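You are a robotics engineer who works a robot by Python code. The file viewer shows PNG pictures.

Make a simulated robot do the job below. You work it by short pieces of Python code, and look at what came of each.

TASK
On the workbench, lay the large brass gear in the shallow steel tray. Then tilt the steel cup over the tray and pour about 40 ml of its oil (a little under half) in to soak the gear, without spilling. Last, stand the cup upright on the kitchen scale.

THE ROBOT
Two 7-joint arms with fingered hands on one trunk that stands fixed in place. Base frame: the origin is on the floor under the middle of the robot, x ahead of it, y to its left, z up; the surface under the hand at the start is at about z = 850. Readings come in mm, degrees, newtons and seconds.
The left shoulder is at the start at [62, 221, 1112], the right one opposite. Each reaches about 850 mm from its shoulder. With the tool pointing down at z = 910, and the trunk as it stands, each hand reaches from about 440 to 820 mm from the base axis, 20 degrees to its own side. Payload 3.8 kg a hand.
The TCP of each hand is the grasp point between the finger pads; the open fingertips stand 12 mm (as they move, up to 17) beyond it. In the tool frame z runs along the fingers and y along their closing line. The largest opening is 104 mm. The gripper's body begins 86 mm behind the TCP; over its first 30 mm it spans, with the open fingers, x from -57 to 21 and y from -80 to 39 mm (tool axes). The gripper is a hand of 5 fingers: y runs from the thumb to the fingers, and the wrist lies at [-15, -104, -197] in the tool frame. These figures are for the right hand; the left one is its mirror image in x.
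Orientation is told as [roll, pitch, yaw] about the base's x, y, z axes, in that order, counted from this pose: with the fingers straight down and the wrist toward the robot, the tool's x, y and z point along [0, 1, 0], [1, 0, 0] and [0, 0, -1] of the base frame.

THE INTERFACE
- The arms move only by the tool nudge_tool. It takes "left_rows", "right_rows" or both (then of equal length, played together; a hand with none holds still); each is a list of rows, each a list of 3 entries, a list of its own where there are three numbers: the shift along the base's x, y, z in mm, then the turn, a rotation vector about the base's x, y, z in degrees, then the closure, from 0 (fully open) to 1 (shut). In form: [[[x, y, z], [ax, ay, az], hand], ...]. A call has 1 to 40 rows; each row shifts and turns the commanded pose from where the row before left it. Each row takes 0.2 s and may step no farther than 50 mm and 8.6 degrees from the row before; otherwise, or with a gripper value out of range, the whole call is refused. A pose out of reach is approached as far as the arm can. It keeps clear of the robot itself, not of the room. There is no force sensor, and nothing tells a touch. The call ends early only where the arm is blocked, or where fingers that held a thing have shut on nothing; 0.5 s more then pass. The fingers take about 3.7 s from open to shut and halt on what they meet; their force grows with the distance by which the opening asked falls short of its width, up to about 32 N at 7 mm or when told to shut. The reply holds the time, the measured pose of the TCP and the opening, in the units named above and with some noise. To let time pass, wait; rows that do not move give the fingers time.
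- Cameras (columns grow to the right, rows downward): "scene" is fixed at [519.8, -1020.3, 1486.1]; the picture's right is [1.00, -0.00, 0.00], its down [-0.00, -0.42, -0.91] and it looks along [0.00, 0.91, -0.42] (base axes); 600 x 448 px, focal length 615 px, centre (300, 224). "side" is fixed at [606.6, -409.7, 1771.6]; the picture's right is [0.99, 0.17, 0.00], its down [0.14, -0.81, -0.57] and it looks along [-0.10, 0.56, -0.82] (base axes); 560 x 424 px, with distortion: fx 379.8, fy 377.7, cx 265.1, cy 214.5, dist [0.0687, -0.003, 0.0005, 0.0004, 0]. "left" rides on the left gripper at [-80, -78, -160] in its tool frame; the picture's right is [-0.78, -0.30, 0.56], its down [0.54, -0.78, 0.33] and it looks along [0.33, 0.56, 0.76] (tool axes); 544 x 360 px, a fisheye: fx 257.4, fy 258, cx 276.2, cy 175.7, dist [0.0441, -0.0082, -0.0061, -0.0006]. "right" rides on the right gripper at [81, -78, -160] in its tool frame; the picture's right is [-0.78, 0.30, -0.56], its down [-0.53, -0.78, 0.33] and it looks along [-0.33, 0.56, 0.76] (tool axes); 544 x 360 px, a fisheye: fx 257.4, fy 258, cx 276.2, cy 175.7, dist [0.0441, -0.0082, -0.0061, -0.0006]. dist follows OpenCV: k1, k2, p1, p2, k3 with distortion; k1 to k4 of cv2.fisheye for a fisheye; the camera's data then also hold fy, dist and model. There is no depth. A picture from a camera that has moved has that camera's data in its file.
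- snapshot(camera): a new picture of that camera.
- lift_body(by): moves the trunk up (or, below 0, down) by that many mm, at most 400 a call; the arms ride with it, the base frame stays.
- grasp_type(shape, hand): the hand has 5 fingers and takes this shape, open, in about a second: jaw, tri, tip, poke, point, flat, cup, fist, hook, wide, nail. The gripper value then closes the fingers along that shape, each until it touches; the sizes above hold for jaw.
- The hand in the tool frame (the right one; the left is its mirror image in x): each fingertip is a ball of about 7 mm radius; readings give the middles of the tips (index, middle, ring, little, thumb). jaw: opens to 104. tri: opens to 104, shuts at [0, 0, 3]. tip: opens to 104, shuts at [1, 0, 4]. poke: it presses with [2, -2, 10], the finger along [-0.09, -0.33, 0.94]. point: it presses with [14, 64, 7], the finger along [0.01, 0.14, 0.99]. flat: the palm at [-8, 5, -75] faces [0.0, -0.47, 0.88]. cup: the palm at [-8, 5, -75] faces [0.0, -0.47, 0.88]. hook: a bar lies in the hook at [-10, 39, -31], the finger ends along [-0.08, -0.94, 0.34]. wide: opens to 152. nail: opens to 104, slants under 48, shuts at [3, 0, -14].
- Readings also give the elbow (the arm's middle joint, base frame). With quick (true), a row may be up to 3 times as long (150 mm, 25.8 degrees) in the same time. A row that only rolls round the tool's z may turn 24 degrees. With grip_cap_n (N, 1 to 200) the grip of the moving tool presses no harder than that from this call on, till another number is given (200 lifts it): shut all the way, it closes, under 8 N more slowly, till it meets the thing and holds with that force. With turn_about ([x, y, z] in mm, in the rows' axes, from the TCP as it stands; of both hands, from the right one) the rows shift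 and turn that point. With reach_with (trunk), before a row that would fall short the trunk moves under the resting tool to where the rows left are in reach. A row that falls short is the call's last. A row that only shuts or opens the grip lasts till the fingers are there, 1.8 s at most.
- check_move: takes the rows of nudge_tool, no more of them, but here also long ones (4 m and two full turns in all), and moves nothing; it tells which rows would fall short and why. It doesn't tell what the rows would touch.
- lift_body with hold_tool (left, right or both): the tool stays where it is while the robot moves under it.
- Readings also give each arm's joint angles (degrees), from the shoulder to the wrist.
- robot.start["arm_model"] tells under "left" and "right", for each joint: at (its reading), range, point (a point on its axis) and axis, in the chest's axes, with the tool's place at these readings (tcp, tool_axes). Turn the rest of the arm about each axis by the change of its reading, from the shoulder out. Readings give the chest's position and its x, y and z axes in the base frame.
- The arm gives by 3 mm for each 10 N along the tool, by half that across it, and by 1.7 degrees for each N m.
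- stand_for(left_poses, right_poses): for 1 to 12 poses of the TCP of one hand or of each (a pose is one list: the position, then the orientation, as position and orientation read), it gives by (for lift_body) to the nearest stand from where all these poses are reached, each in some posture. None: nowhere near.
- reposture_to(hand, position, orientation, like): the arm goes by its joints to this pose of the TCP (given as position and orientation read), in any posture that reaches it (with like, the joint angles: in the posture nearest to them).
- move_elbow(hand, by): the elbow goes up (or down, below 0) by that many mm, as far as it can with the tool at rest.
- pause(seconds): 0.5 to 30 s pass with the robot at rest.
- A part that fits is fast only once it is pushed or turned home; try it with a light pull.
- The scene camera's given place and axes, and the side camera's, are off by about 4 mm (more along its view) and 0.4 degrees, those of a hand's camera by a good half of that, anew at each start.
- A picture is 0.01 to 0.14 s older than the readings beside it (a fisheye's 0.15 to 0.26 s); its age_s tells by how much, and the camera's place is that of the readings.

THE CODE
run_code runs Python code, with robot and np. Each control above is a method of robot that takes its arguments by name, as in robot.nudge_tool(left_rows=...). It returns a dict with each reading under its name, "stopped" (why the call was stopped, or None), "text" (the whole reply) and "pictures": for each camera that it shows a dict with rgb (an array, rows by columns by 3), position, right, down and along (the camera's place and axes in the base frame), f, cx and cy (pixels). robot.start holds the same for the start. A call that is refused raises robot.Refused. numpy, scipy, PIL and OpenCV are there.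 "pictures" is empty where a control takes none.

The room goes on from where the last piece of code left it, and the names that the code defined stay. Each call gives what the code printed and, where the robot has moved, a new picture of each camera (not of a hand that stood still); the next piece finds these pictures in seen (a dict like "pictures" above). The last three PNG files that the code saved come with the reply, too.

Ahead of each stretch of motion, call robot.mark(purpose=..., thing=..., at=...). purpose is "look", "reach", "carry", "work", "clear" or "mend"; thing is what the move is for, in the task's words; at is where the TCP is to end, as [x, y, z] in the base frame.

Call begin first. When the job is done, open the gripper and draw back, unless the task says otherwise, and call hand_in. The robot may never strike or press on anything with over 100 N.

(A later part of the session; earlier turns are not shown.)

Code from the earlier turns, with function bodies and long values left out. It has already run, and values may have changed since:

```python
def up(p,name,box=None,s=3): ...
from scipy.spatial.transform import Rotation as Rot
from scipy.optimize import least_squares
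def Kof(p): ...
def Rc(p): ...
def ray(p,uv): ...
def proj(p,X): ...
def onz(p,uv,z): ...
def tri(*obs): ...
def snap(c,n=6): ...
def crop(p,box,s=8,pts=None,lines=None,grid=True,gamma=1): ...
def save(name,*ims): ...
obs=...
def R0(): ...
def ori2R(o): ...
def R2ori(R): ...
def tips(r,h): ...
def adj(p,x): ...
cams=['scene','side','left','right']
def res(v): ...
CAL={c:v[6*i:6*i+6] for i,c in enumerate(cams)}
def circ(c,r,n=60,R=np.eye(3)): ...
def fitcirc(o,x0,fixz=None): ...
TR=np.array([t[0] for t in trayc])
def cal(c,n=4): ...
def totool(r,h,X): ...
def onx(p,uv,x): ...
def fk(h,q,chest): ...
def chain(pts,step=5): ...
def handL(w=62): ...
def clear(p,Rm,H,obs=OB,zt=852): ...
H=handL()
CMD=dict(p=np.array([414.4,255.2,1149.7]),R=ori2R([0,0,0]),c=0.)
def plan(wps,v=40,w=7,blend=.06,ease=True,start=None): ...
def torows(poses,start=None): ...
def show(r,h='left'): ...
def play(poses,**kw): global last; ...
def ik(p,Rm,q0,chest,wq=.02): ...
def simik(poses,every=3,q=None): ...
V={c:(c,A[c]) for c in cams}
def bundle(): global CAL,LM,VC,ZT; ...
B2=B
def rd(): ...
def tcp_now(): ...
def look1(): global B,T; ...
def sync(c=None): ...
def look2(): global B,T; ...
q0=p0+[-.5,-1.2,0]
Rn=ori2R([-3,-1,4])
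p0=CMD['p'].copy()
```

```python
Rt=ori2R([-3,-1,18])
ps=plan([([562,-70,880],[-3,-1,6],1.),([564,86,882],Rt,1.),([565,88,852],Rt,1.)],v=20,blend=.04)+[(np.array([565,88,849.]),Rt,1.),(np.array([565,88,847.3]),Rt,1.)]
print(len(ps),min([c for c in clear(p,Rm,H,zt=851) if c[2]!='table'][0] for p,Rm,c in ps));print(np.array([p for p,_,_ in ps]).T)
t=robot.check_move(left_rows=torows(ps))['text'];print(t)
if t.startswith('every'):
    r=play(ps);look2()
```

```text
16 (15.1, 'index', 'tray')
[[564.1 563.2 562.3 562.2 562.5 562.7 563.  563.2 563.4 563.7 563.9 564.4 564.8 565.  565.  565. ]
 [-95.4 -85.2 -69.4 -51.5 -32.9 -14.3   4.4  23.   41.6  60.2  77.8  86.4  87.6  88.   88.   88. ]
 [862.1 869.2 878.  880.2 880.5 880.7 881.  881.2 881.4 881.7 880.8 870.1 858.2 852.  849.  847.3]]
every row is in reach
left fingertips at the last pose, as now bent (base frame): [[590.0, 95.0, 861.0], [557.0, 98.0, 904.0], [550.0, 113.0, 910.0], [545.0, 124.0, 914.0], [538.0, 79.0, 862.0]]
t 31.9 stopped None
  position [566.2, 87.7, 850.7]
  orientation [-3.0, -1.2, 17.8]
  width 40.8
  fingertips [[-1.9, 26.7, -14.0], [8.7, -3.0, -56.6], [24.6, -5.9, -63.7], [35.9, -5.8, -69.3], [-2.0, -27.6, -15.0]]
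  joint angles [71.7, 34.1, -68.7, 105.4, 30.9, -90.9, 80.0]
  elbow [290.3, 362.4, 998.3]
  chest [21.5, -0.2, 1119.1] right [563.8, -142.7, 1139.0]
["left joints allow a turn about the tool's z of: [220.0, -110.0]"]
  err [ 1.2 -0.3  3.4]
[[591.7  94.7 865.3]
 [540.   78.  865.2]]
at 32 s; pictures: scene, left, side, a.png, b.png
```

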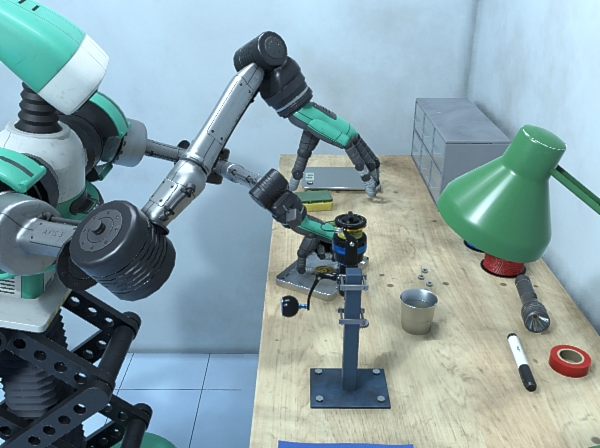

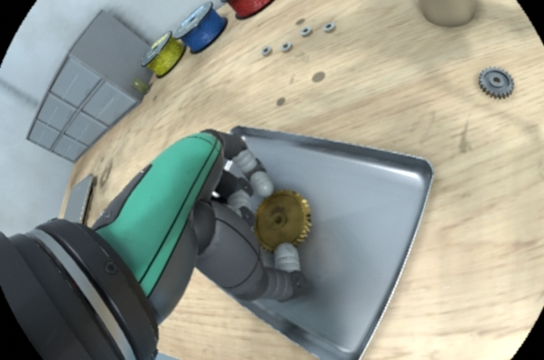

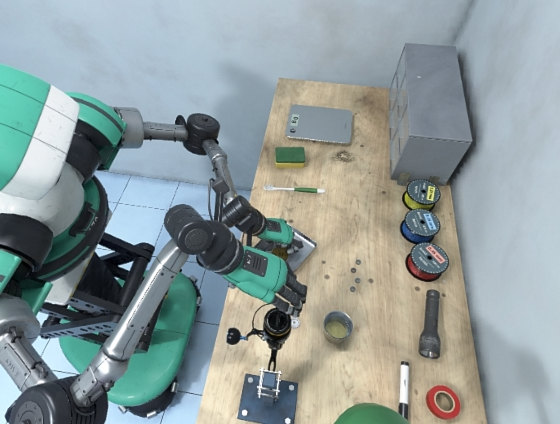

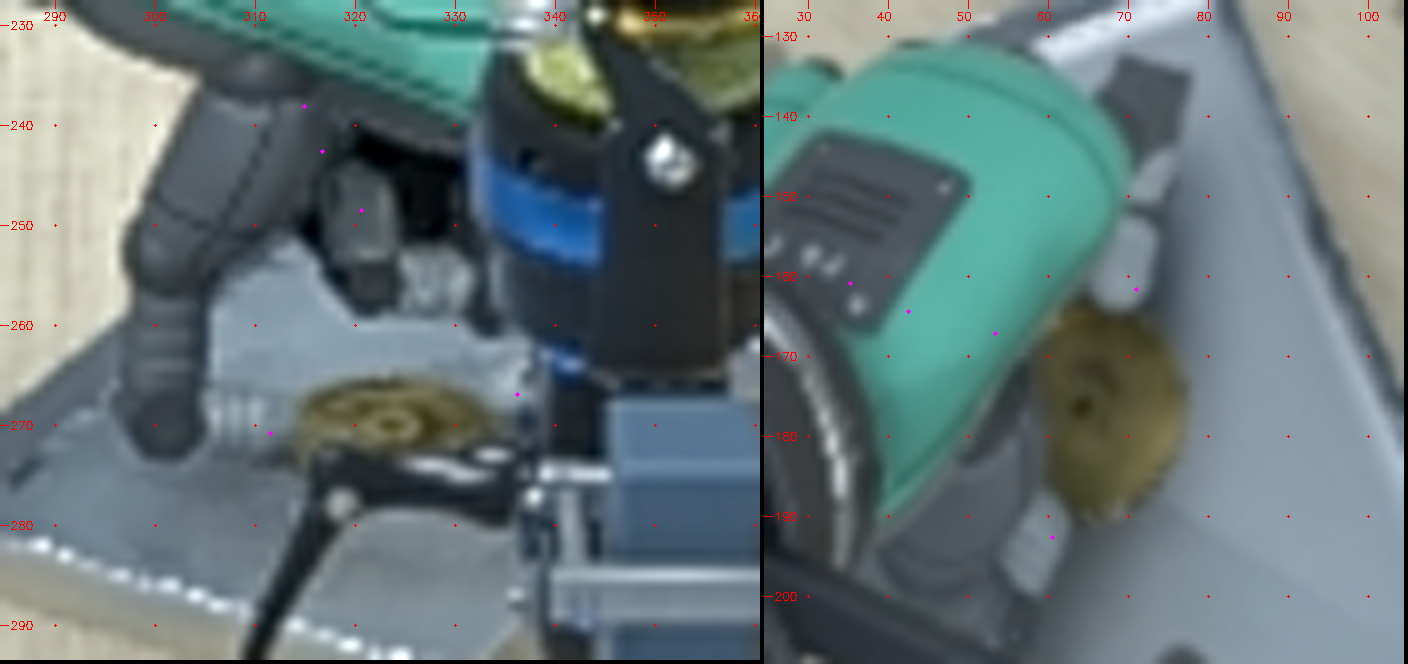

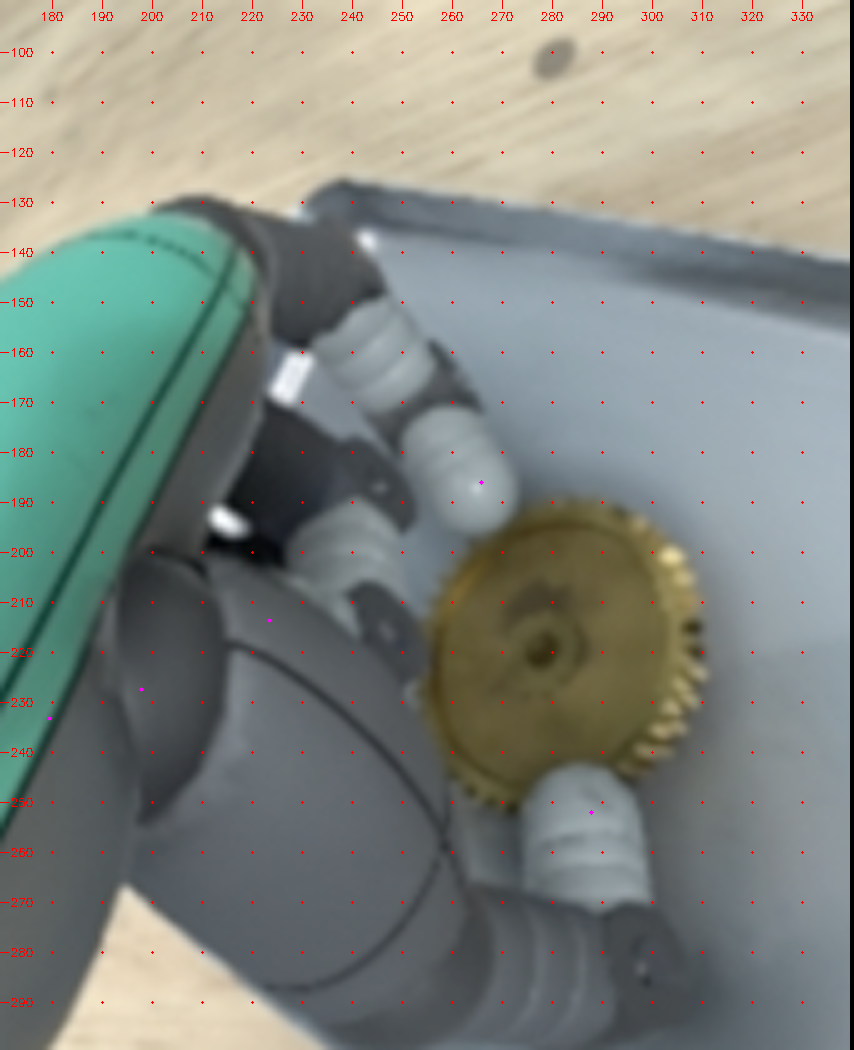

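```python
robot.mark(purpose='clear',thing='large brass gear',at=[575,80,910])
p0=CMD['p'].copy()
ps=[(p0+[0,0,3],Rt,.5),(p0+[0,0,3],Rt,.5),(p0+[0,0,4],Rt,.48),(p0+[0,0,7],Rt,.48),(p0+[0,0,15],Rt,.48),(p0+[0,0,30],Rt,.48),(p0+[4,-3,48],ori2R([-7,-1,19]),.45),(p0+[10,-8,62],ori2R([-12,0,20]),.4)]
r=play(ps)
robot.mark(purpose='reach',thing='steel cup',at=[725,-98,888])
last=robot.grasp_type(shape='tri',hand='left');show(last);CMD['c']=0
B={c:cal(c) for c in cams}
save('a.png',crop(B['left'],(150,0,544,360),3,lines=[TR[[0,1,2,3,0]]]))
```

```text
t 34.0 stopped None
  position [574.2, 81.4, 909.2]
  orientation [-11.6, 0.1, 19.9]
  width 61.9
  fingertips [[0.1, 38.0, -2.7], [8.7, -4.1, -47.0], [25.2, -7.3, -54.6], [36.7, -7.6, -62.1], [-0.2, -38.2, -4.5]]
  joint angles [74.1, 35.6, -62.0, 107.5, 37.1, -90.8, 82.2]
  elbow [292.5, 369.4, 1014.1]
  chest [22.2, -0.3, 1119.4] right [563.7, -140.9, 1138.5]
["left joints allow a turn about the tool's z of: [220.0, -110.0]"]
  err [-0.8  1.4 -0.1]
t 34.9 stopped None
  position [574.3, 81.7, 908.9]
  orientation [-11.6, 0.1, 19.9]
  width 94.6
  fingertips [[-8.5, 57.7, 2.7], [9.3, 55.2, 4.0], [25.2, -7.3, -54.6], [36.7, -7.6, -62.1], [0.0, -59.1, 2.6]]
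  joint angles [74.1, 35.6, -62.0, 107.5, 37.1, -90.7, 82.2]
  elbow [292.5, 369.4, 1014.1]
  chest [22.1, -0.3, 1119.4] right [563.7, -140.8, 1138.5]
at 35 s; pictures: scene, left, side, a.png
```

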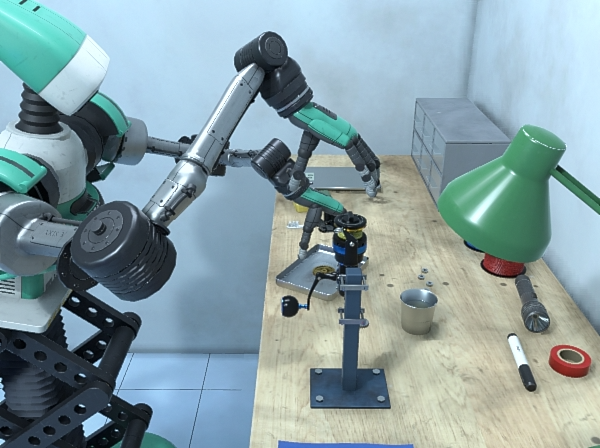

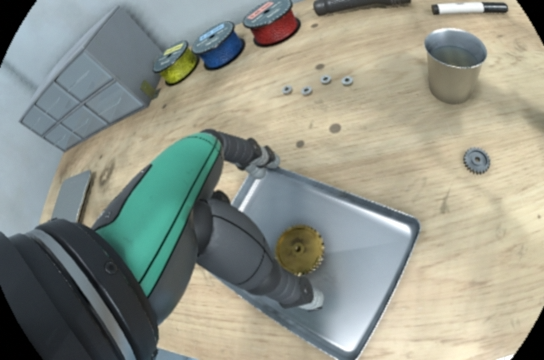

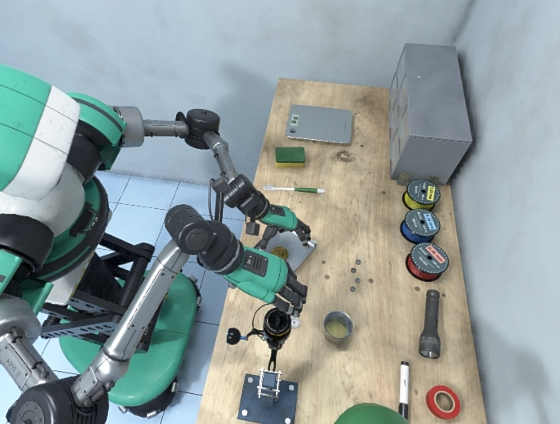

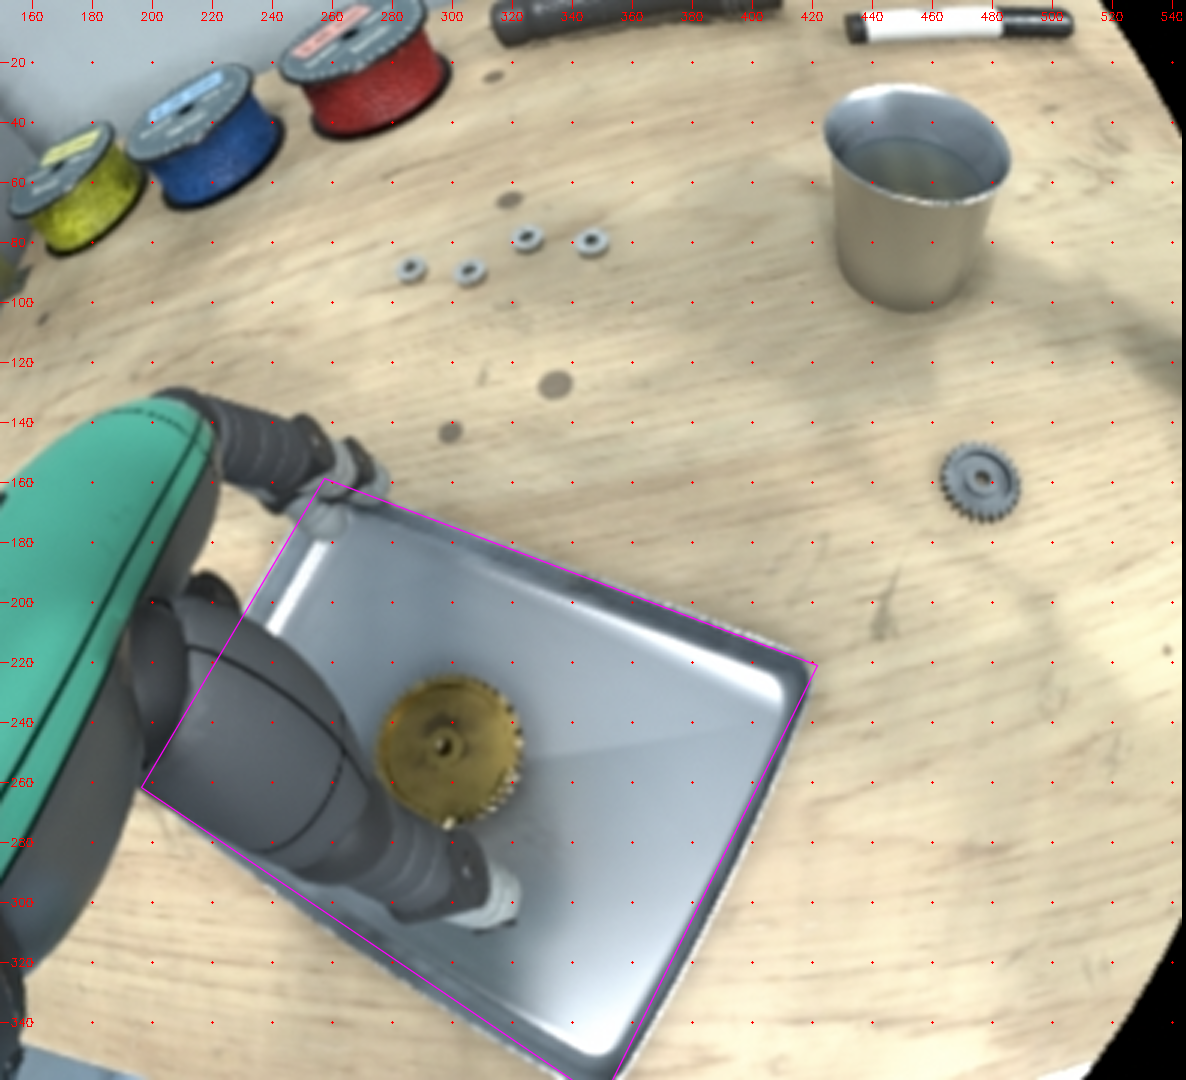

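```python
V['l3']=('left',snap('left',4));B3=B
for k,uv in dict(smallhub=(476.8,158.2),spot=(538.1,215.7),spotA=(299.4,143),spotB=(334.2,127.3),spotC=(318.9,65.8),nut1=(286,88.2),nut2=(305.6,89.2),nut3=(324.8,78.2),spotF=(163.3,105.3)).items(): obs[k]['l3']=uv
bundle()
GEAR=onz(VC['l3'],(297.2,247.8),862);print('gear',GEAR)
def handTri(w):
    d=handL(w);y=w/2+7
    d['index']=chain([(-11,22,-82,13),(-9,25+.33*y,-37,9),(-8.5,10+.72*y,-12,8),(-8.5,y,3,7)])
    d['mid']=chain([(8,27,-85,12),(9,30+.33*y,-40,9),(9,12+.72*y,-12,8),(9,y,3,7)])
    d['thumb']=np.vstack([d['thumb'],[(0,-y,2,7)]]);return d
HT=handTri(90)
CUP=np.array([725,-98.5]);YAW=28
Rcup=ori2R([-58,0,YAW]);pc=np.r_[CUP,888]-Rcup@[0,0,2]
back=Rot.from_euler('z',YAW,degrees=True).apply([0,1,0])
pre=pc+55*back+[0,0,16]
psA=plan([(pre+30*back+[0,0,14],[-50,0,YAW],.1),(pre,Rcup,.12)],v=30,w=6.5)
print(len(psA),min(clear(p,Rm,HT,zt=851)[0] for p,Rm,c in psA),clear(pc,Rcup,HT,zt=851)[:5])
route=psA+[(pc,Rcup,.12),(pc+[-10,10,50],Rcup,.5),(np.array([535,95,925.]),ori2R([-58,0,24]),.5),(np.array([535,95,925.]),ori2R([-30,0,24]),.5),(np.array([535,95,925.]),ori2R([2,0,24]),.5),(np.array([535,95,930.]),ori2R([-58,0,24]),.5),(np.array([600,350,960.]),ori2R([-58,0,50]),.5),(np.array([635,612,950.]),ori2R([-58,0,75]),.5),(np.array([635,612,911.]),ori2R([-58,0,75]),.5)]
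print(robot.check_move(left_rows=torows(route))['text'])
simik(route[len(psA)-2:],every=1)
```

```text
{'scene': array([-0.9 ,  2.87, -7.49, -0.06,  0.14,  0.15]), 'side': array([ 0.45,  1.4 , -1.83,  0.3 , -0.23, -0.07]), 'left': array([-2.29, -0.06,  0.13,  0.08,  0.14,  0.15]), 'right': array([ 2.54,  1.2 , -0.28,  0.02, -0.06,  0.01])} zt 850.1783125710418 +- 1.3769171721578761 rms 0.5472537099015706 [1.12 1.23 1.38]
[[-0.02 -0.04  0.15  0.03  0.04  0.03]
 [-0.04 -0.   -0.13 -0.01  0.01 -0.01]
 [ 0.01  0.04 -0.01 -0.01 -0.03 -0.  ]]
gear [565.3  88.9 862. ]
10 (26.1, 'mid', 'tray') [(3.7, 'ring', 'cup'), (5.3, 'index', 'cup'), (6.3, 'thumb', 'cup'), (9.0, 'mid', 'cup'), (16.3, 'little', 'cup')]
every row is in reach
left fingertips at the last pose, as now bent (base frame): [[657.0, 666.0, 917.0], [649.0, 670.0, 902.0], [575.0, 621.0, 919.0], [563.0, 623.0, 913.0], [619.0, 554.0, 910.0]]
0 [ 61.6  18.5 -54.3  84.5  14.9 -49.3 107.1] 0.0 elb [293.6 290.8 947.5] wr [ 522.    60.9 1006.1]
1 [ 60.8  17.4 -54.   83.   13.  -46.7 108.5] 0.0 elb [292.3 285.1 943.4] wr [523.9  57.3 996.8]
2 [ 64.4   6.7 -55.7  67.5   9.3 -41.8 109.7] 0.0 elb [307.8 230.4 953.7] wr [549.7   8.7 980.8]
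3 [ 66.5  10.  -54.2  75.8  13.7 -49.  107.6] 0.0 elb [313.  248.  964.2] wr [ 539.7   18.7 1030.8]
4 [ 44.   62.4 -47.9 129.   22.1 -43.8 118.4] 0.0 elb [163.3 469.3 994.4] wr [ 368.3  212.6 1016.7]
5 [ 63.5  50.3 -55.  125.   36.3 -78.8  97.5] 0.0 elb [ 235.3  430.  1002.8] wr [ 394.2  154.6 1088.3]
6 [  80.5   31.9  -66.8  109.2   38.7 -108.6   83.2] 0.0 elb [ 311.8  351.7 1034.1] wr [ 436.3   60.  1122.7]
7 [ 45.4  62.9 -48.6 129.3  22.8 -44.1 118.8] 0.0 elb [164.9 470.5 998.4] wr [ 368.3  212.6 1021.8]
8 [ 46.4  87.2 -45.2 116.2  29.2 -33.8 132.7] 0.0 elb [  98.8  511.4 1096.1] wr [ 398.6  382.7 1051.7]
9 [ 49.8  82.3 -44.9  81.1  37.9 -29.1 122.8] 0.0 elb [ 115.3  507.4 1079.5] wr [ 438.7  556.5 1041.7]
10 [ 45.9  79.9 -45.2  78.8  30.7 -25.9 129.4] 0.0 elb [ 119.8  504.6 1066.2] wr [ 438.7  556.5 1002.7]
at 38 s; pictures: scene, side
```

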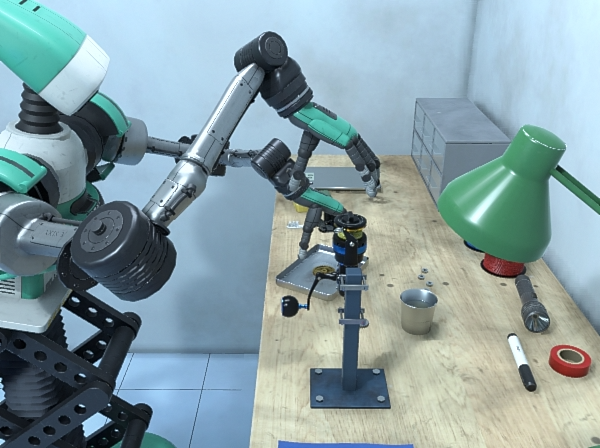

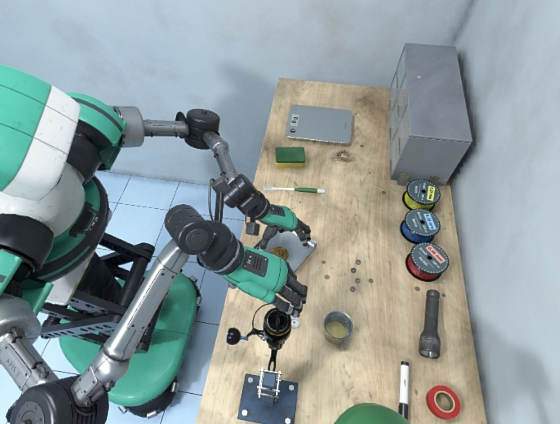

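```python
robot.mark(purpose='reach',thing='steel cup',at=[float(x) for x in pc])
r=play(psA)
V['l4']=('left',snap('left',8));B={c:cal(c) for c in cams};B4=B;r4=r
l4=adj(V['l4'][1],CAL['left'])
u,v_=proj(l4,np.r_[CUP,890]).astype(int)
save('a.png',crop(l4,(u-65,v_-70,u+65,v_+65),8))
save('b.png',crop(VC['l3'],(415,20,495,110),10),crop(B2['left'],(105,50,190,145),9))
```

```text
t 41.2 stopped None
  position [698.2, -49.3, 904.9]
  orientation [-57.9, 0.0, 27.8]
  width 93.3
  fingertips [[-9.2, 52.9, 4.5], [8.9, 53.6, 4.1], [25.2, -7.3, -54.6], [35.9, -7.8, -61.6], [-0.3, -54.2, 3.2]]
  joint angles [61.3, 18.1, -55.0, 83.4, 13.4, -46.5, 109.3]
  elbow [296.4, 287.2, 944.8]
  chest [22.1, -0.3, 1119.5] right [563.7, -140.9, 1138.5]
["left joints allow a turn about the tool's z of: [120.0, -110.0]"]
  err [-0.2 -0.9 -0.2]
at 41 s; pictures: scene, left, side, a.png, b.png
```

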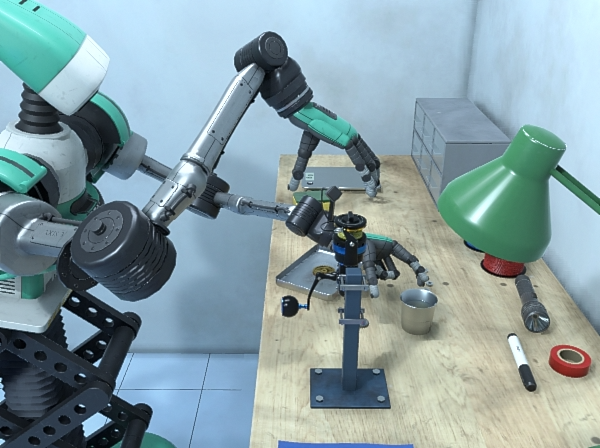

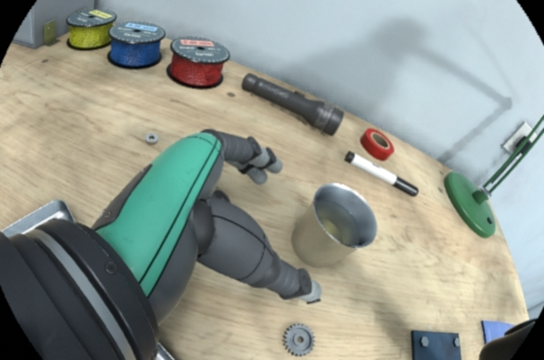

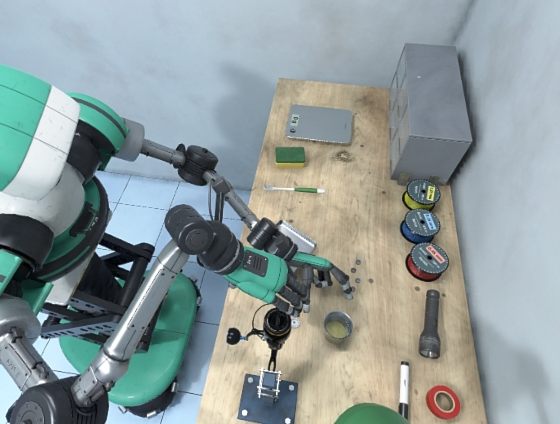

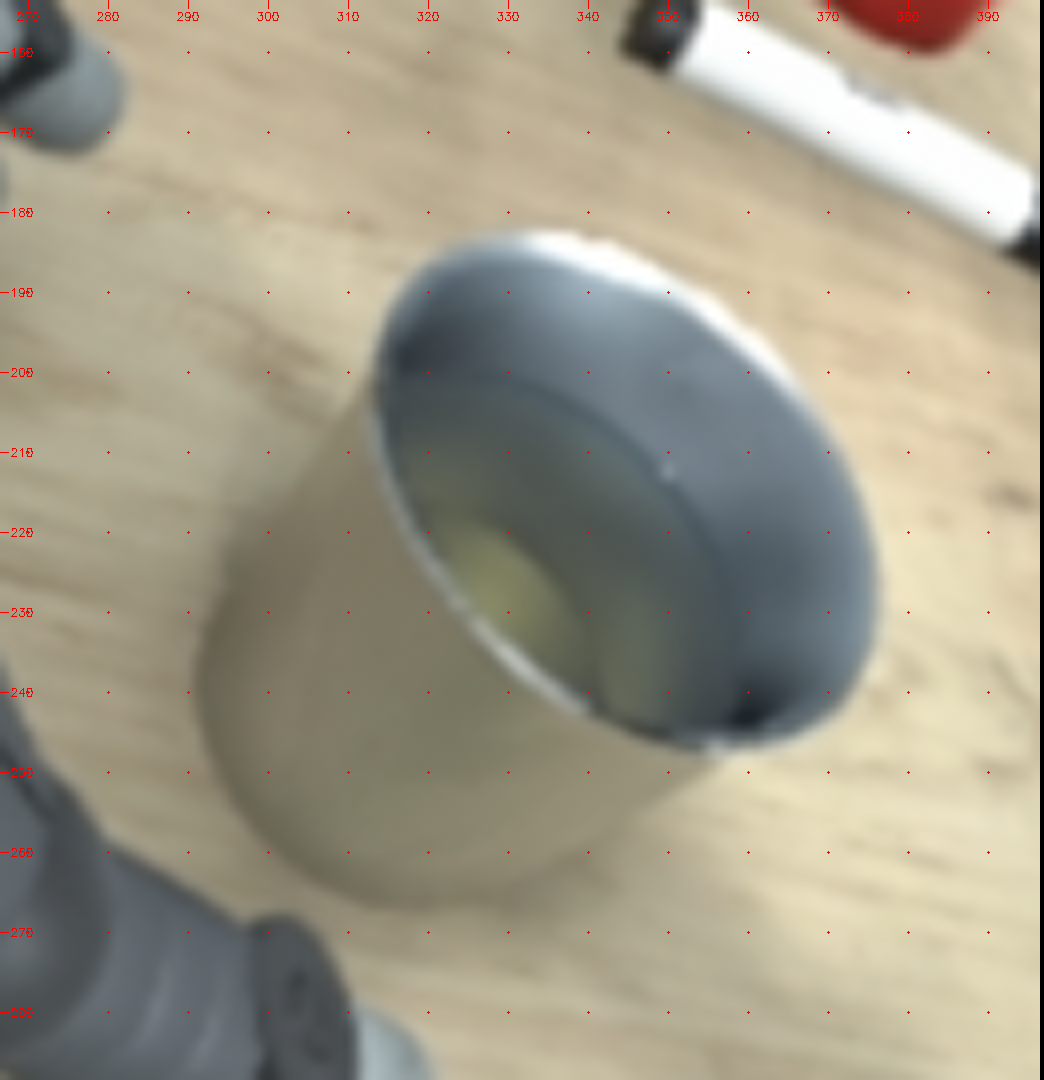

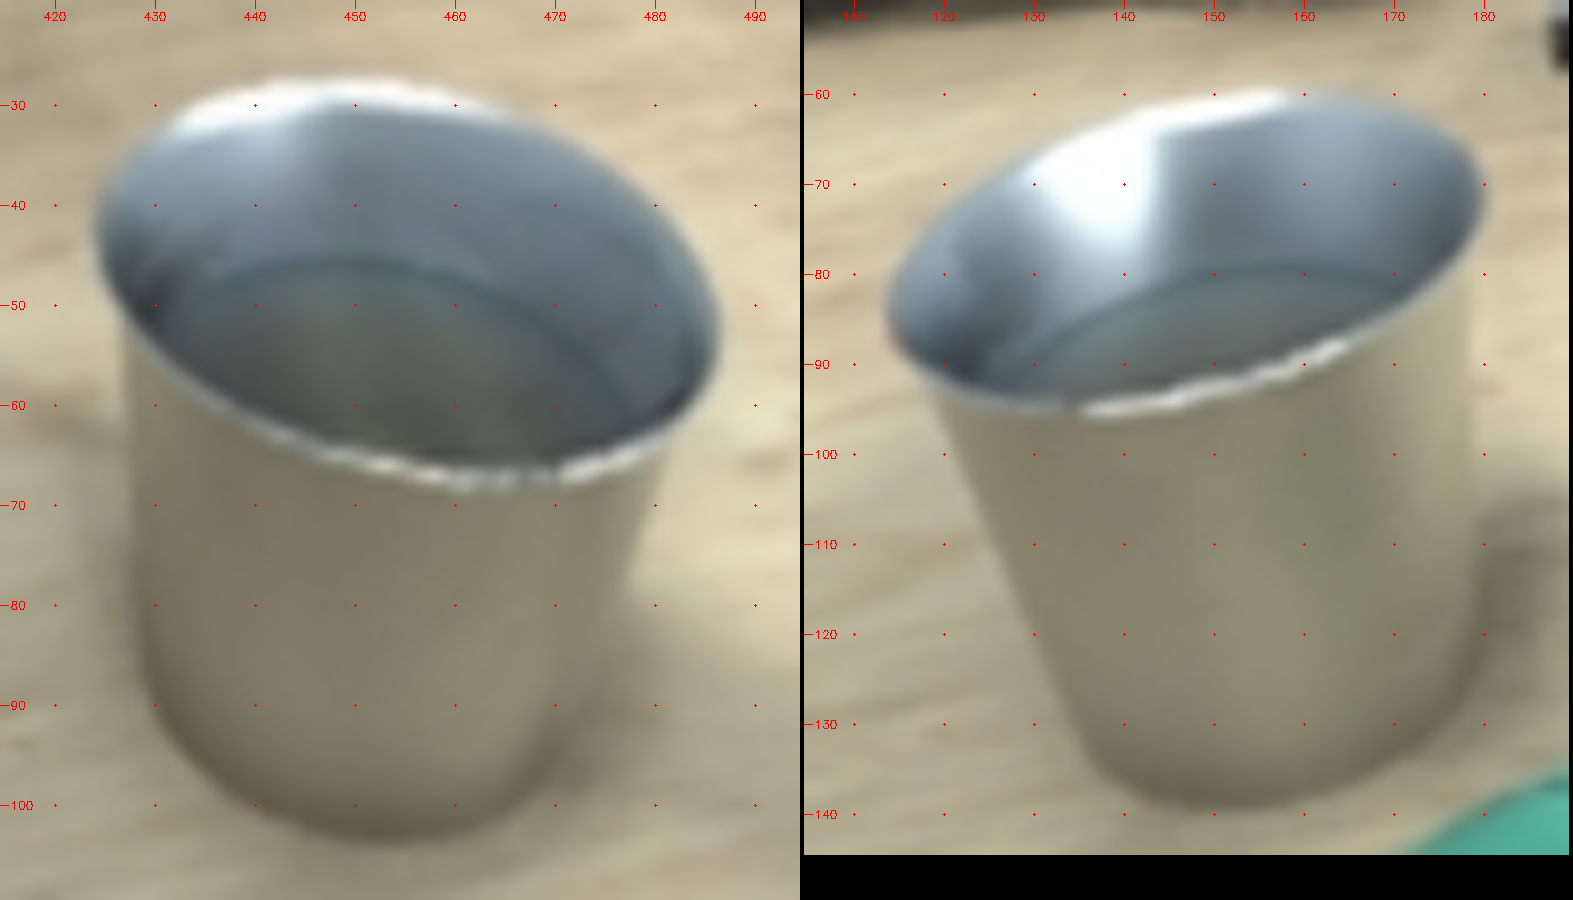

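```python
l2=B2['left'];l3=VC['l3']
rimo=[(l4,[(334,182),(322,185.3),(315,194.5),(312.6,205),(316,218),(324,230.5),(335,240.5),(346,246),(357,248.3),(369,244.7),(376.3,229),(372,209.5),(361,195),(348,186)]),
(l3,[(423.8,42),(430,32.8),(447,27),(465,30.3),(478,38.5),(486.7,52),(481,63),(463,68.3),(445,64.8),(430,55.5)]),
(l2,[(113.4,84),(122,71.5),(140,61.8),(158,59.2),(173,62.5),(180.4,72),(172,85),(155,92.6),(135,95.9),(120,92.7)])]
rim,e=fitcirc(rimo,[725,-98,911,32]);print('rim',rim,e)
cen=[fitcirc([o],rim,fixz=rim[2])[0] for o in rimo];print(cen)
oil=[(l4,[(322,200),(330,200.4),(340,204.3),(350,212.5),(356.5,223),(358.6,232)]),(l3,[(435,48.3),(447,45.2),(458,46.7),(468,51.5),(475,57.5)]),(l2,[(130,86.6),(143,81),(158,78.7),(168,80.3)])]
bot=[(l4,[(290.7,240),(294,251),(301,260),(310,265.5),(320,267.5),(331,265.5)]),(l3,[(430,91),(440,100.3),(453,104),(464,101)]),(l2,[(139,136.5),(152,139.7),(165,137),(176,129.5)])]
sil=[(l4,[(308,208),(296,224.5),(351,252.3),(340,260)]),(l3,[(426.7,58),(427.2,72),(427.7,82),(480.3,68),(477,79)]),(l2,[(121,99),(127,113),(133,127),(178.2,88),(178.8,102),(179.3,114)])]
for (p,uv),c in zip(sil,cen):
    for d in ray(p,uv):
        t=np.linspace(100,400,3001);X=p['position']+t[:,None]*d;rr=np.linalg.norm(X[:,:2]-c[:2],axis=1);i=np.argmin(rr-.08*X[:,2]);print('(%.1f,%.1f)'%(X[i,2],rr[i]),end=' ')
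    print()
for z in (852,854,856): print('bot',z,[np.linalg.norm(onz(p,uv,z)[:,:2]-c[:2],axis=1) for (p,uv),c in zip(bot,cen)])
for z in (888,890,892): print('oil',z,[np.linalg.norm(onz(p,uv,z)[:,:2]-c[:2],axis=1) for (p,uv),c in zip(oil,cen)])
for z in (852,854,856,858): print('inb',z,np.linalg.norm(onz(l4,[(322,217.7),(330,221),(337,228),(340,235)],z)[:,:2]-cen[0][:2],axis=1))
```

```text
rim [725.7 -99.9 909.2  33.5] 2.306420682385596
[array([ 725.7, -100.8,  909.2,   33.3]), array([725.6, -98.6, 909.2,  33.3]), array([725.6, -99.9, 909.2,  33.9])]
(886.0,28.7) (857.1,27.4) (887.3,29.2) (869.7,28.9) 
(890.8,29.6) (870.5,28.4) (854.8,27.1) (892.4,29.8) (876.3,29.1) 
(894.1,30.2) (876.0,28.5) (856.5,27.0) (890.3,28.7) (873.1,27.3) (857.3,26.0) 
bot 852 [array([27.7, 27.9, 27.9, 27.4, 27. , 28. ]), array([27.1, 28. , 28.5, 26.9]), array([28.1, 29.3, 29.4, 28.2])]
bot 854 [array([28.7, 29.3, 29.3, 28.6, 27.9, 28.1]), array([28.1, 29.8, 30.2, 28.1]), array([29.5, 31.5, 31.7, 30. ])]
bot 856 [array([29.8, 30.6, 30.7, 29.9, 28.7, 28.3]), array([29.3, 31.5, 32. , 29.5]), array([31. , 33.6, 33.9, 31.8])]
oil 888 [array([28.2, 28.5, 28.9, 29.2, 28.7, 28. ]), array([28.6, 28.9, 28.6, 27.9, 28.1]), array([32.3, 30.7, 29.6, 28.5])]
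oil 890 [array([27.1, 26.8, 26.7, 26.8, 26.6, 26.4]), array([26.9, 26.4, 25.9, 25.6, 26.6]), array([29.4, 27. , 26.2, 26. ])]
oil 892 [array([26. , 25.1, 24.5, 24.4, 24.5, 24.8]), array([25.3, 23.8, 23.2, 23.4, 25.2]), array([26.7, 23.4, 22.9, 23.8])]
inb 852 [34.9 37.6 37.7 35.5]
inb 854 [33.1 35.5 35.6 33.6]
inb 856 [31.2 33.5 33.6 31.6]
inb 858 [29.4 31.5 31.5 29.7]
at 41 s; pictures: none, as the robot has not moved
```

```python
def fitrim(p,uv,R_,x0):
    s=least_squares(lambda v:np.linalg.norm(onz(p,uv,v[2])[:,:2]-v[:2],axis=1)-R_,x0);return s.x,np.abs(s.fun).max()
for R_ in (32.5,33,33.5):
    print('R',R_)
    for i,(p,uv) in enumerate(rimo):
        c,e=fitrim(p,uv,R_,rim[:3]);out=[]
        for d in ray(p,sil[i][1]):
            t=np.linspace(100,400,3001);X=p['position']+t[:,None]*d;rr=np.linalg.norm(X[:,:2]-c[:2],axis=1);j=np.argmin(rr-.08*X[:,2]);out.append((X[j,2]-c[2],rr[j]))
        out=np.array(out);k=np.polyfit(out[:,0],out[:,1],1)
        zo=least_squares(lambda z:np.linalg.norm(onz(p,oil[i][1],c[2]+z[0])[:,:2]-c[:2],axis=1)-(np.polyval(k,z[0])-1),[-20]).x
        zb=least_squares(lambda z:np.linalg.norm(onz(p,bot[i][1],c[2]+z[0])[:,:2]-c[:2],axis=1)-(np.polyval(k,z[0])),[-58]).x
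        print(c,round(e,2),'wall %.3f %.1f'%tuple(k),'oil',zo,'bot',zb)
def vol(theta,head=0,Hh=57.5,r0=25.8,r1=29.8,rl=32.3,hf=4,level=None):
    z=np.linspace(0,Hh,600);rr=r0+(r1-r0)*z/Hh+(rl-r1)*np.clip((z-(Hh-hf))/hf,0,1)**1.5
    rr=rr-np.where(z<3,3-np.sqrt(np.clip(9-(3-z)**2,0,9)),0)
    if level is not None: return np.trapezoid(np.pi*rr**2*(z<Hh+level),z)/1000
    t=np.radians(theta);x0=rl-((Hh-z)*np.cos(t)+head)/np.sin(t);u=np.clip(x0/rr,-1,1)
    return np.trapezoid(rr**2*(np.arccos(u)-u*np.sqrt(1-u*u)),z)/1000
print('V0',vol(0,level=-20),vol(0,level=-19),'full',vol(0,level=1))
for th in (30,33,36,40,45,48,50,52,54,56,58): print(th,round(vol(th),1),round(vol(th,1),1),round(vol(th,rl=29.8),1))
```

```text
R 32.5
[722.1 -98.3 913. ] 1.07 wall 0.047 29.4 oil [-20.2] bot [-56.]
[720.3 -95.7 913.6] 1.1 wall 0.070 30.3 oil [-20.7] bot [-56.8]
[ 715.7 -101.7  914.5] 1.29 wall 0.087 29.6 oil [-19.] bot [-58.]
R 33
[724.2 -99.8 910.8] 1.09 wall 0.047 29.8 oil [-20.5] bot [-56.9]
[723.4 -97.4 911. ] 1.12 wall 0.070 30.7 oil [-21.1] bot [-57.7]
[ 719.1 -101.1  912.7] 1.31 wall 0.087 30.1 oil [-19.3] bot [-58.9]
R 33.5
[ 726.3 -101.3  908.6] 1.11 wall 0.047 30.3 oil [-20.8] bot [-57.7]
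[726.6 -99.2 908.4] 1.13 wall 0.070 31.2 oil [-21.4] bot [-58.5]
[ 722.5 -100.5  910.9] 1.33 wall 0.087 30.5 oil [-19.6] bot [-59.8]
V0 86.27045712000609 88.95442675653723 full 140.30692814865156
30 90.6 93.6 94.3
33 84.9 88.0 89.0
36 78.9 82.1 83.4
40 70.3 73.6 75.5
45 58.4 61.8 64.4
48 50.8 54.2 57.1
50 45.9 49.3 52.3
52 41.3 44.5 47.6
54 36.8 39.9 43.1
56 32.6 35.5 38.8
58 28.6 31.4 34.7
at 41 s; pictures: none, as the robot has not moved
```

```python
for p,uv in rimo:
    c,e=fitrim(p,uv,33.1,rim[:3]);d=onz(p,uv,c[2])[:,:2]-c[:2];print(np.degrees(np.arctan2(d[:,1],d[:,0])).round(),np.linalg.norm(d,axis=1))
CUP=np.array([724.8,-99.8]);pc=np.r_[CUP,887.5]-Rcup@[0,-.4,3]+[.2,.7,0]
ps=plan([(pc+20*back+[0,0,2],Rcup,.18),(pc,Rcup,.27)],v=14)
r=play(ps)
B={c:cal(c) for c in cams};T=tips(r,'left');print(T[[0,1,4]],np.linalg.norm(T[:,:2]-CUP,axis=1))
L=[circ(np.r_[CUP,910.3],33.1)]
save('a.png',crop(B['left'],(200,140,360,310),6,pts=T,lines=L))
save('b.png',crop(B['scene'],(370,260,460,345),8,pts=T),crop(B['side'],(300,280,375,355),9,pts=T))
B5=B;r5=r
```

```text
[  22.   50.   78.   99.  120.  140.  160.  178. -164. -139. -100.  -62.  -31.   -5.] [33.5 32.5 32.  33.1 33.4 33.5 33.4 33.1 33.2 32.9 32.2 33.1 33.6 33.6]
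[  66.   32.  -10.  -45.  -77. -117. -153.  168.  138.  106.] [32.7 32.4 34.2 33.6 32.2 33.  32.7 33.7 33.5 32.9]
[  99.   58.   18.  -15.  -50.  -93. -134. -163.  166.  136.] [32.6 32.3 34.4 33.9 32.  32.  33.8 33.7 33.5 32.5]
t 43.6 stopped None
  position [725.6, -96.2, 887.6]
  orientation [-57.9, 0.0, 27.8]
  width 77.3
  fingertips [[-8.1, 44.9, 4.0], [9.2, 45.0, 4.4], [25.2, -7.3, -54.6], [37.1, -8.0, -62.1], [0.2, -45.5, 3.6]]
  joint angles [65.1, 7.4, -57.0, 67.8, 10.0, -41.6, 110.5]
  elbow [307.1, 234.7, 955.9]
  chest [21.9, -0.4, 1119.9] right [563.7, -141.0, 1138.5]
["left joints allow a turn about the tool's z of: [90.0, -70.0]"]
  err [ 1.4  0.5 -1.5]
[[ 768.9  -82.1  892.3]
 [ 764.9  -74.2  877.5]
 [ 686.7 -120.   885.5]] [47.5 47.6 62.6 75.3 43.1]
at 44 s; pictures: scene, left, side, a.png, b.png
```

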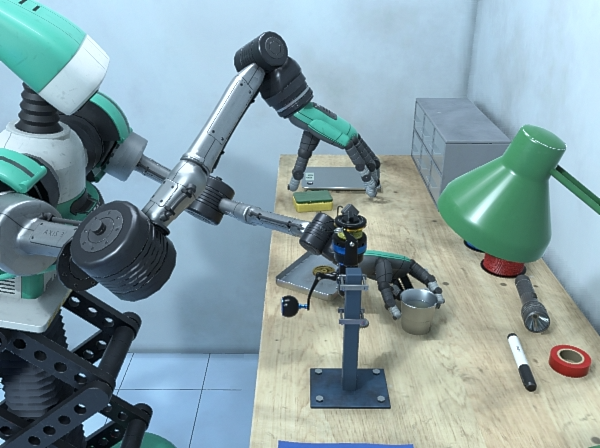

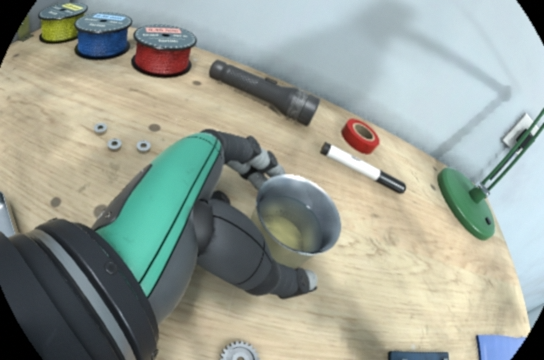

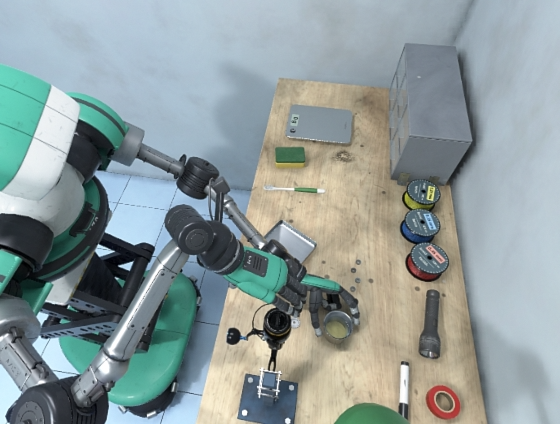

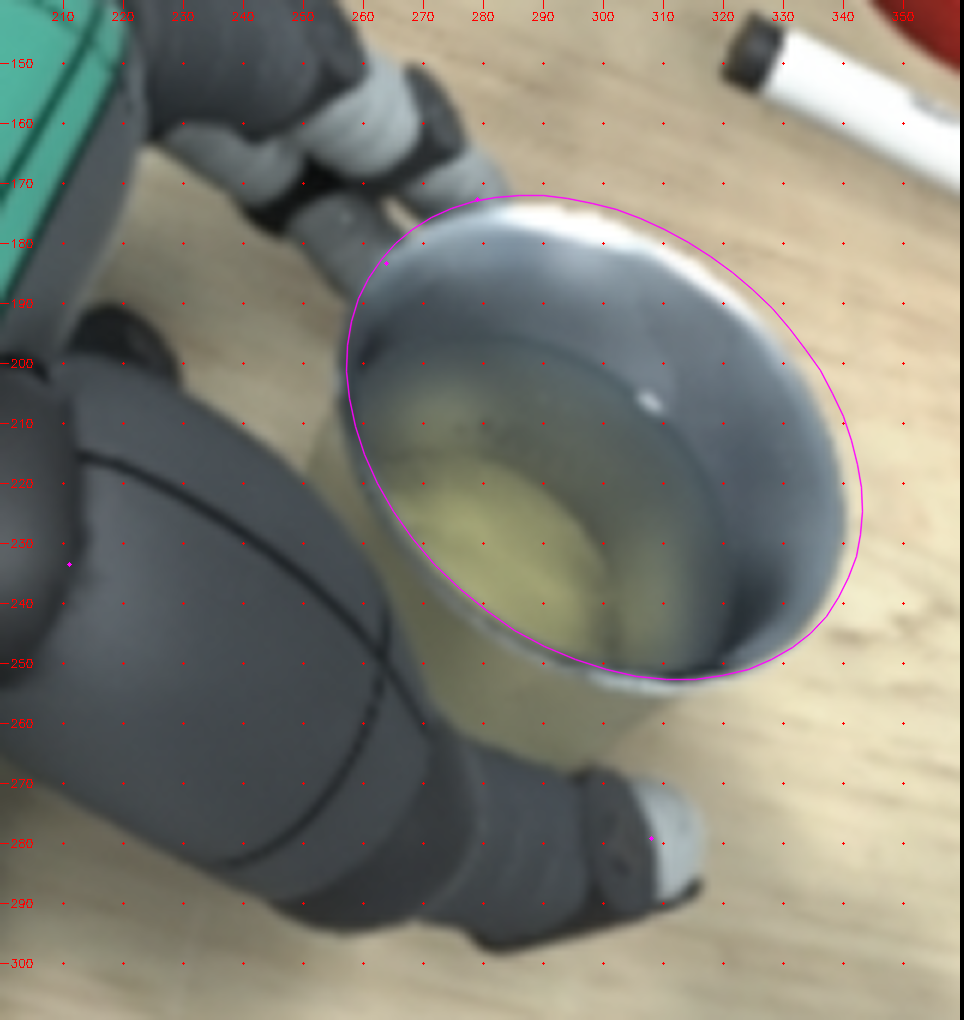

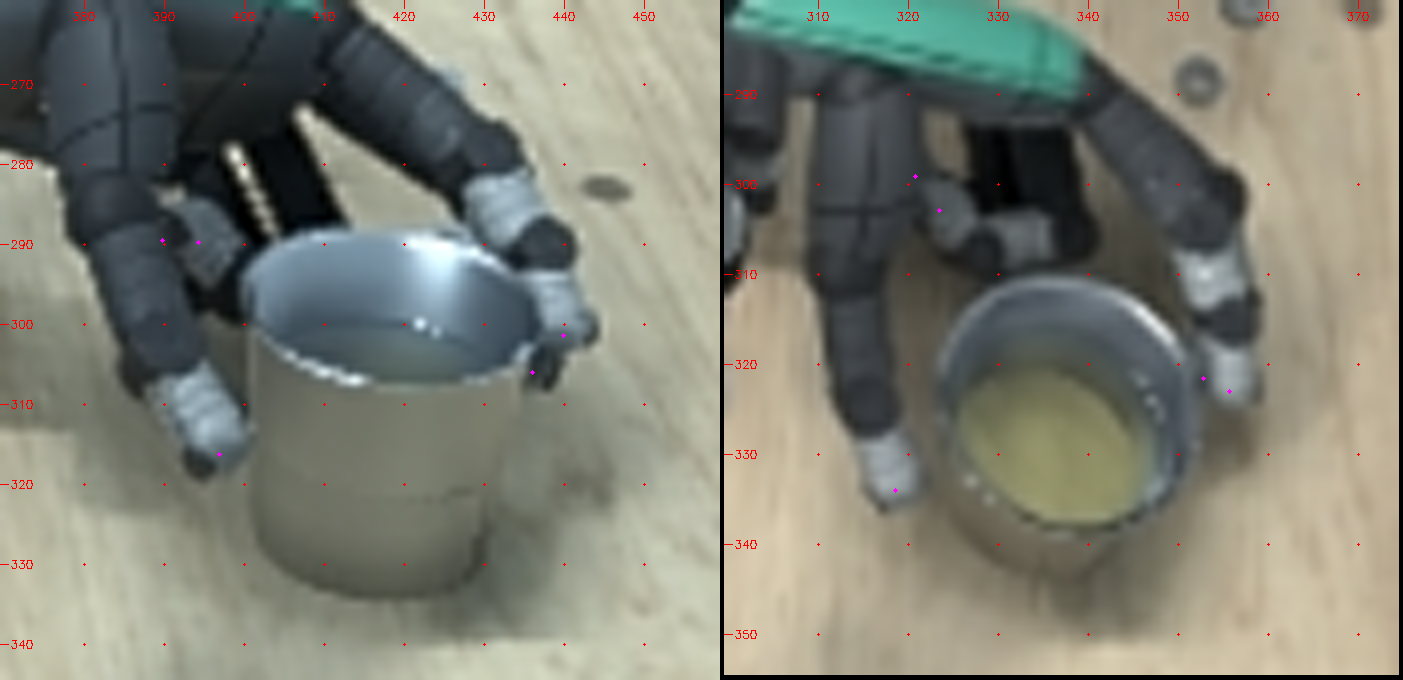

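```python
l5=B5['left']
rim5=[(289,173.2),(274,175.8),(264,183),(257.5,193),(255.7,205),(259,220),(268,234),(281,245.5),(296,253),(311,255.5),(326,251.8),(336,243),(340.8,228),(338,210),(328,194),(315,183),(303,176)]
c,e=fitrim(l5,rim5,33.1,rim[:3]);d=onz(l5,rim5,910.3)[:,:2];print(c,e);c=fitcirc([(l5,rim5[1:-3])],rim,fixz=910.3)[0];print(c);d=d-c[:2];print(np.degrees(np.arctan2(d[:,1],d[:,0])).round(),np.linalg.norm(d,axis=1))
mid=(T[4]+(T[0]+T[1])/2)/2
sh=np.r_[(c[:2]+CUP)/2-mid[:2],1.0];print(mid,sh)
assert np.linalg.norm(sh)<6
p1=CMD['p']+sh
r=play([(CMD['p']+sh/2,Rcup,.32),(p1,Rcup,.37),(p1,Rcup,.42),(p1,Rcup,1.),(p1,Rcup,1.),(p1,Rcup,1.),(p1,Rcup,1.)],grip_cap_n=12)
def look3(n=4):
    global B,T
    B={c:cal(c,n) for c in cams};T=tips(last,'left');m=np.array(last['left_position'])
    def bx(c,a,b): u,v=proj(B[c],m).astype(int);return (max(u-a,0),max(v-b,0),max(u+a,2*a),max(v+b,2*b))
    save('a.png',crop(B['left'],(210,140,380,310),6,pts=T))
    save('b.png',crop(B['scene'],bx('scene',45,45),8,pts=T),crop(B['side'],bx('side',40,40),9,pts=T))
look3()
```

```text
[723.4 -99.1 909.3] 0.9558000615223747
[722.1 -98.7 910.3  32.6]
[  23.   47.   68.   87.  105.  125.  143.  162. -180. -162. -140. -119.  -93.  -65.  -39.  -16.    3.] [33.9 33.  32.2 32.4 32.5 32.7 32.6 32.5 32.7 32.8 32.6 32.4 32.2 32.8 33.2 33.2 34.3]
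[726.8 -99.1 885.2] [-3.3 -0.2  1. ]
t 46.0 stopped None
  position [721.1, -96.1, 888.6]
  orientation [-57.9, 0.0, 27.8]
  width 53.4
  fingertips [[-8.9, 36.4, 3.9], [8.5, 34.2, 2.5], [24.7, -7.1, -63.4], [35.2, -6.9, -68.3], [-0.4, -33.6, 3.2]]
  joint angles [64.6, 7.8, -56.9, 69.1, 9.7, -42.4, 110.7]
  elbow [307.1, 236.0, 954.3]
  chest [22.0, -0.4, 1119.9] right [563.8, -140.9, 1138.5]
["left joints allow a turn about the tool's z of: [90.0, -80.0]"]
  err [ 0.3  0.7 -1.5]
at 46 s; pictures: scene, left, side, a.png, b.png
```

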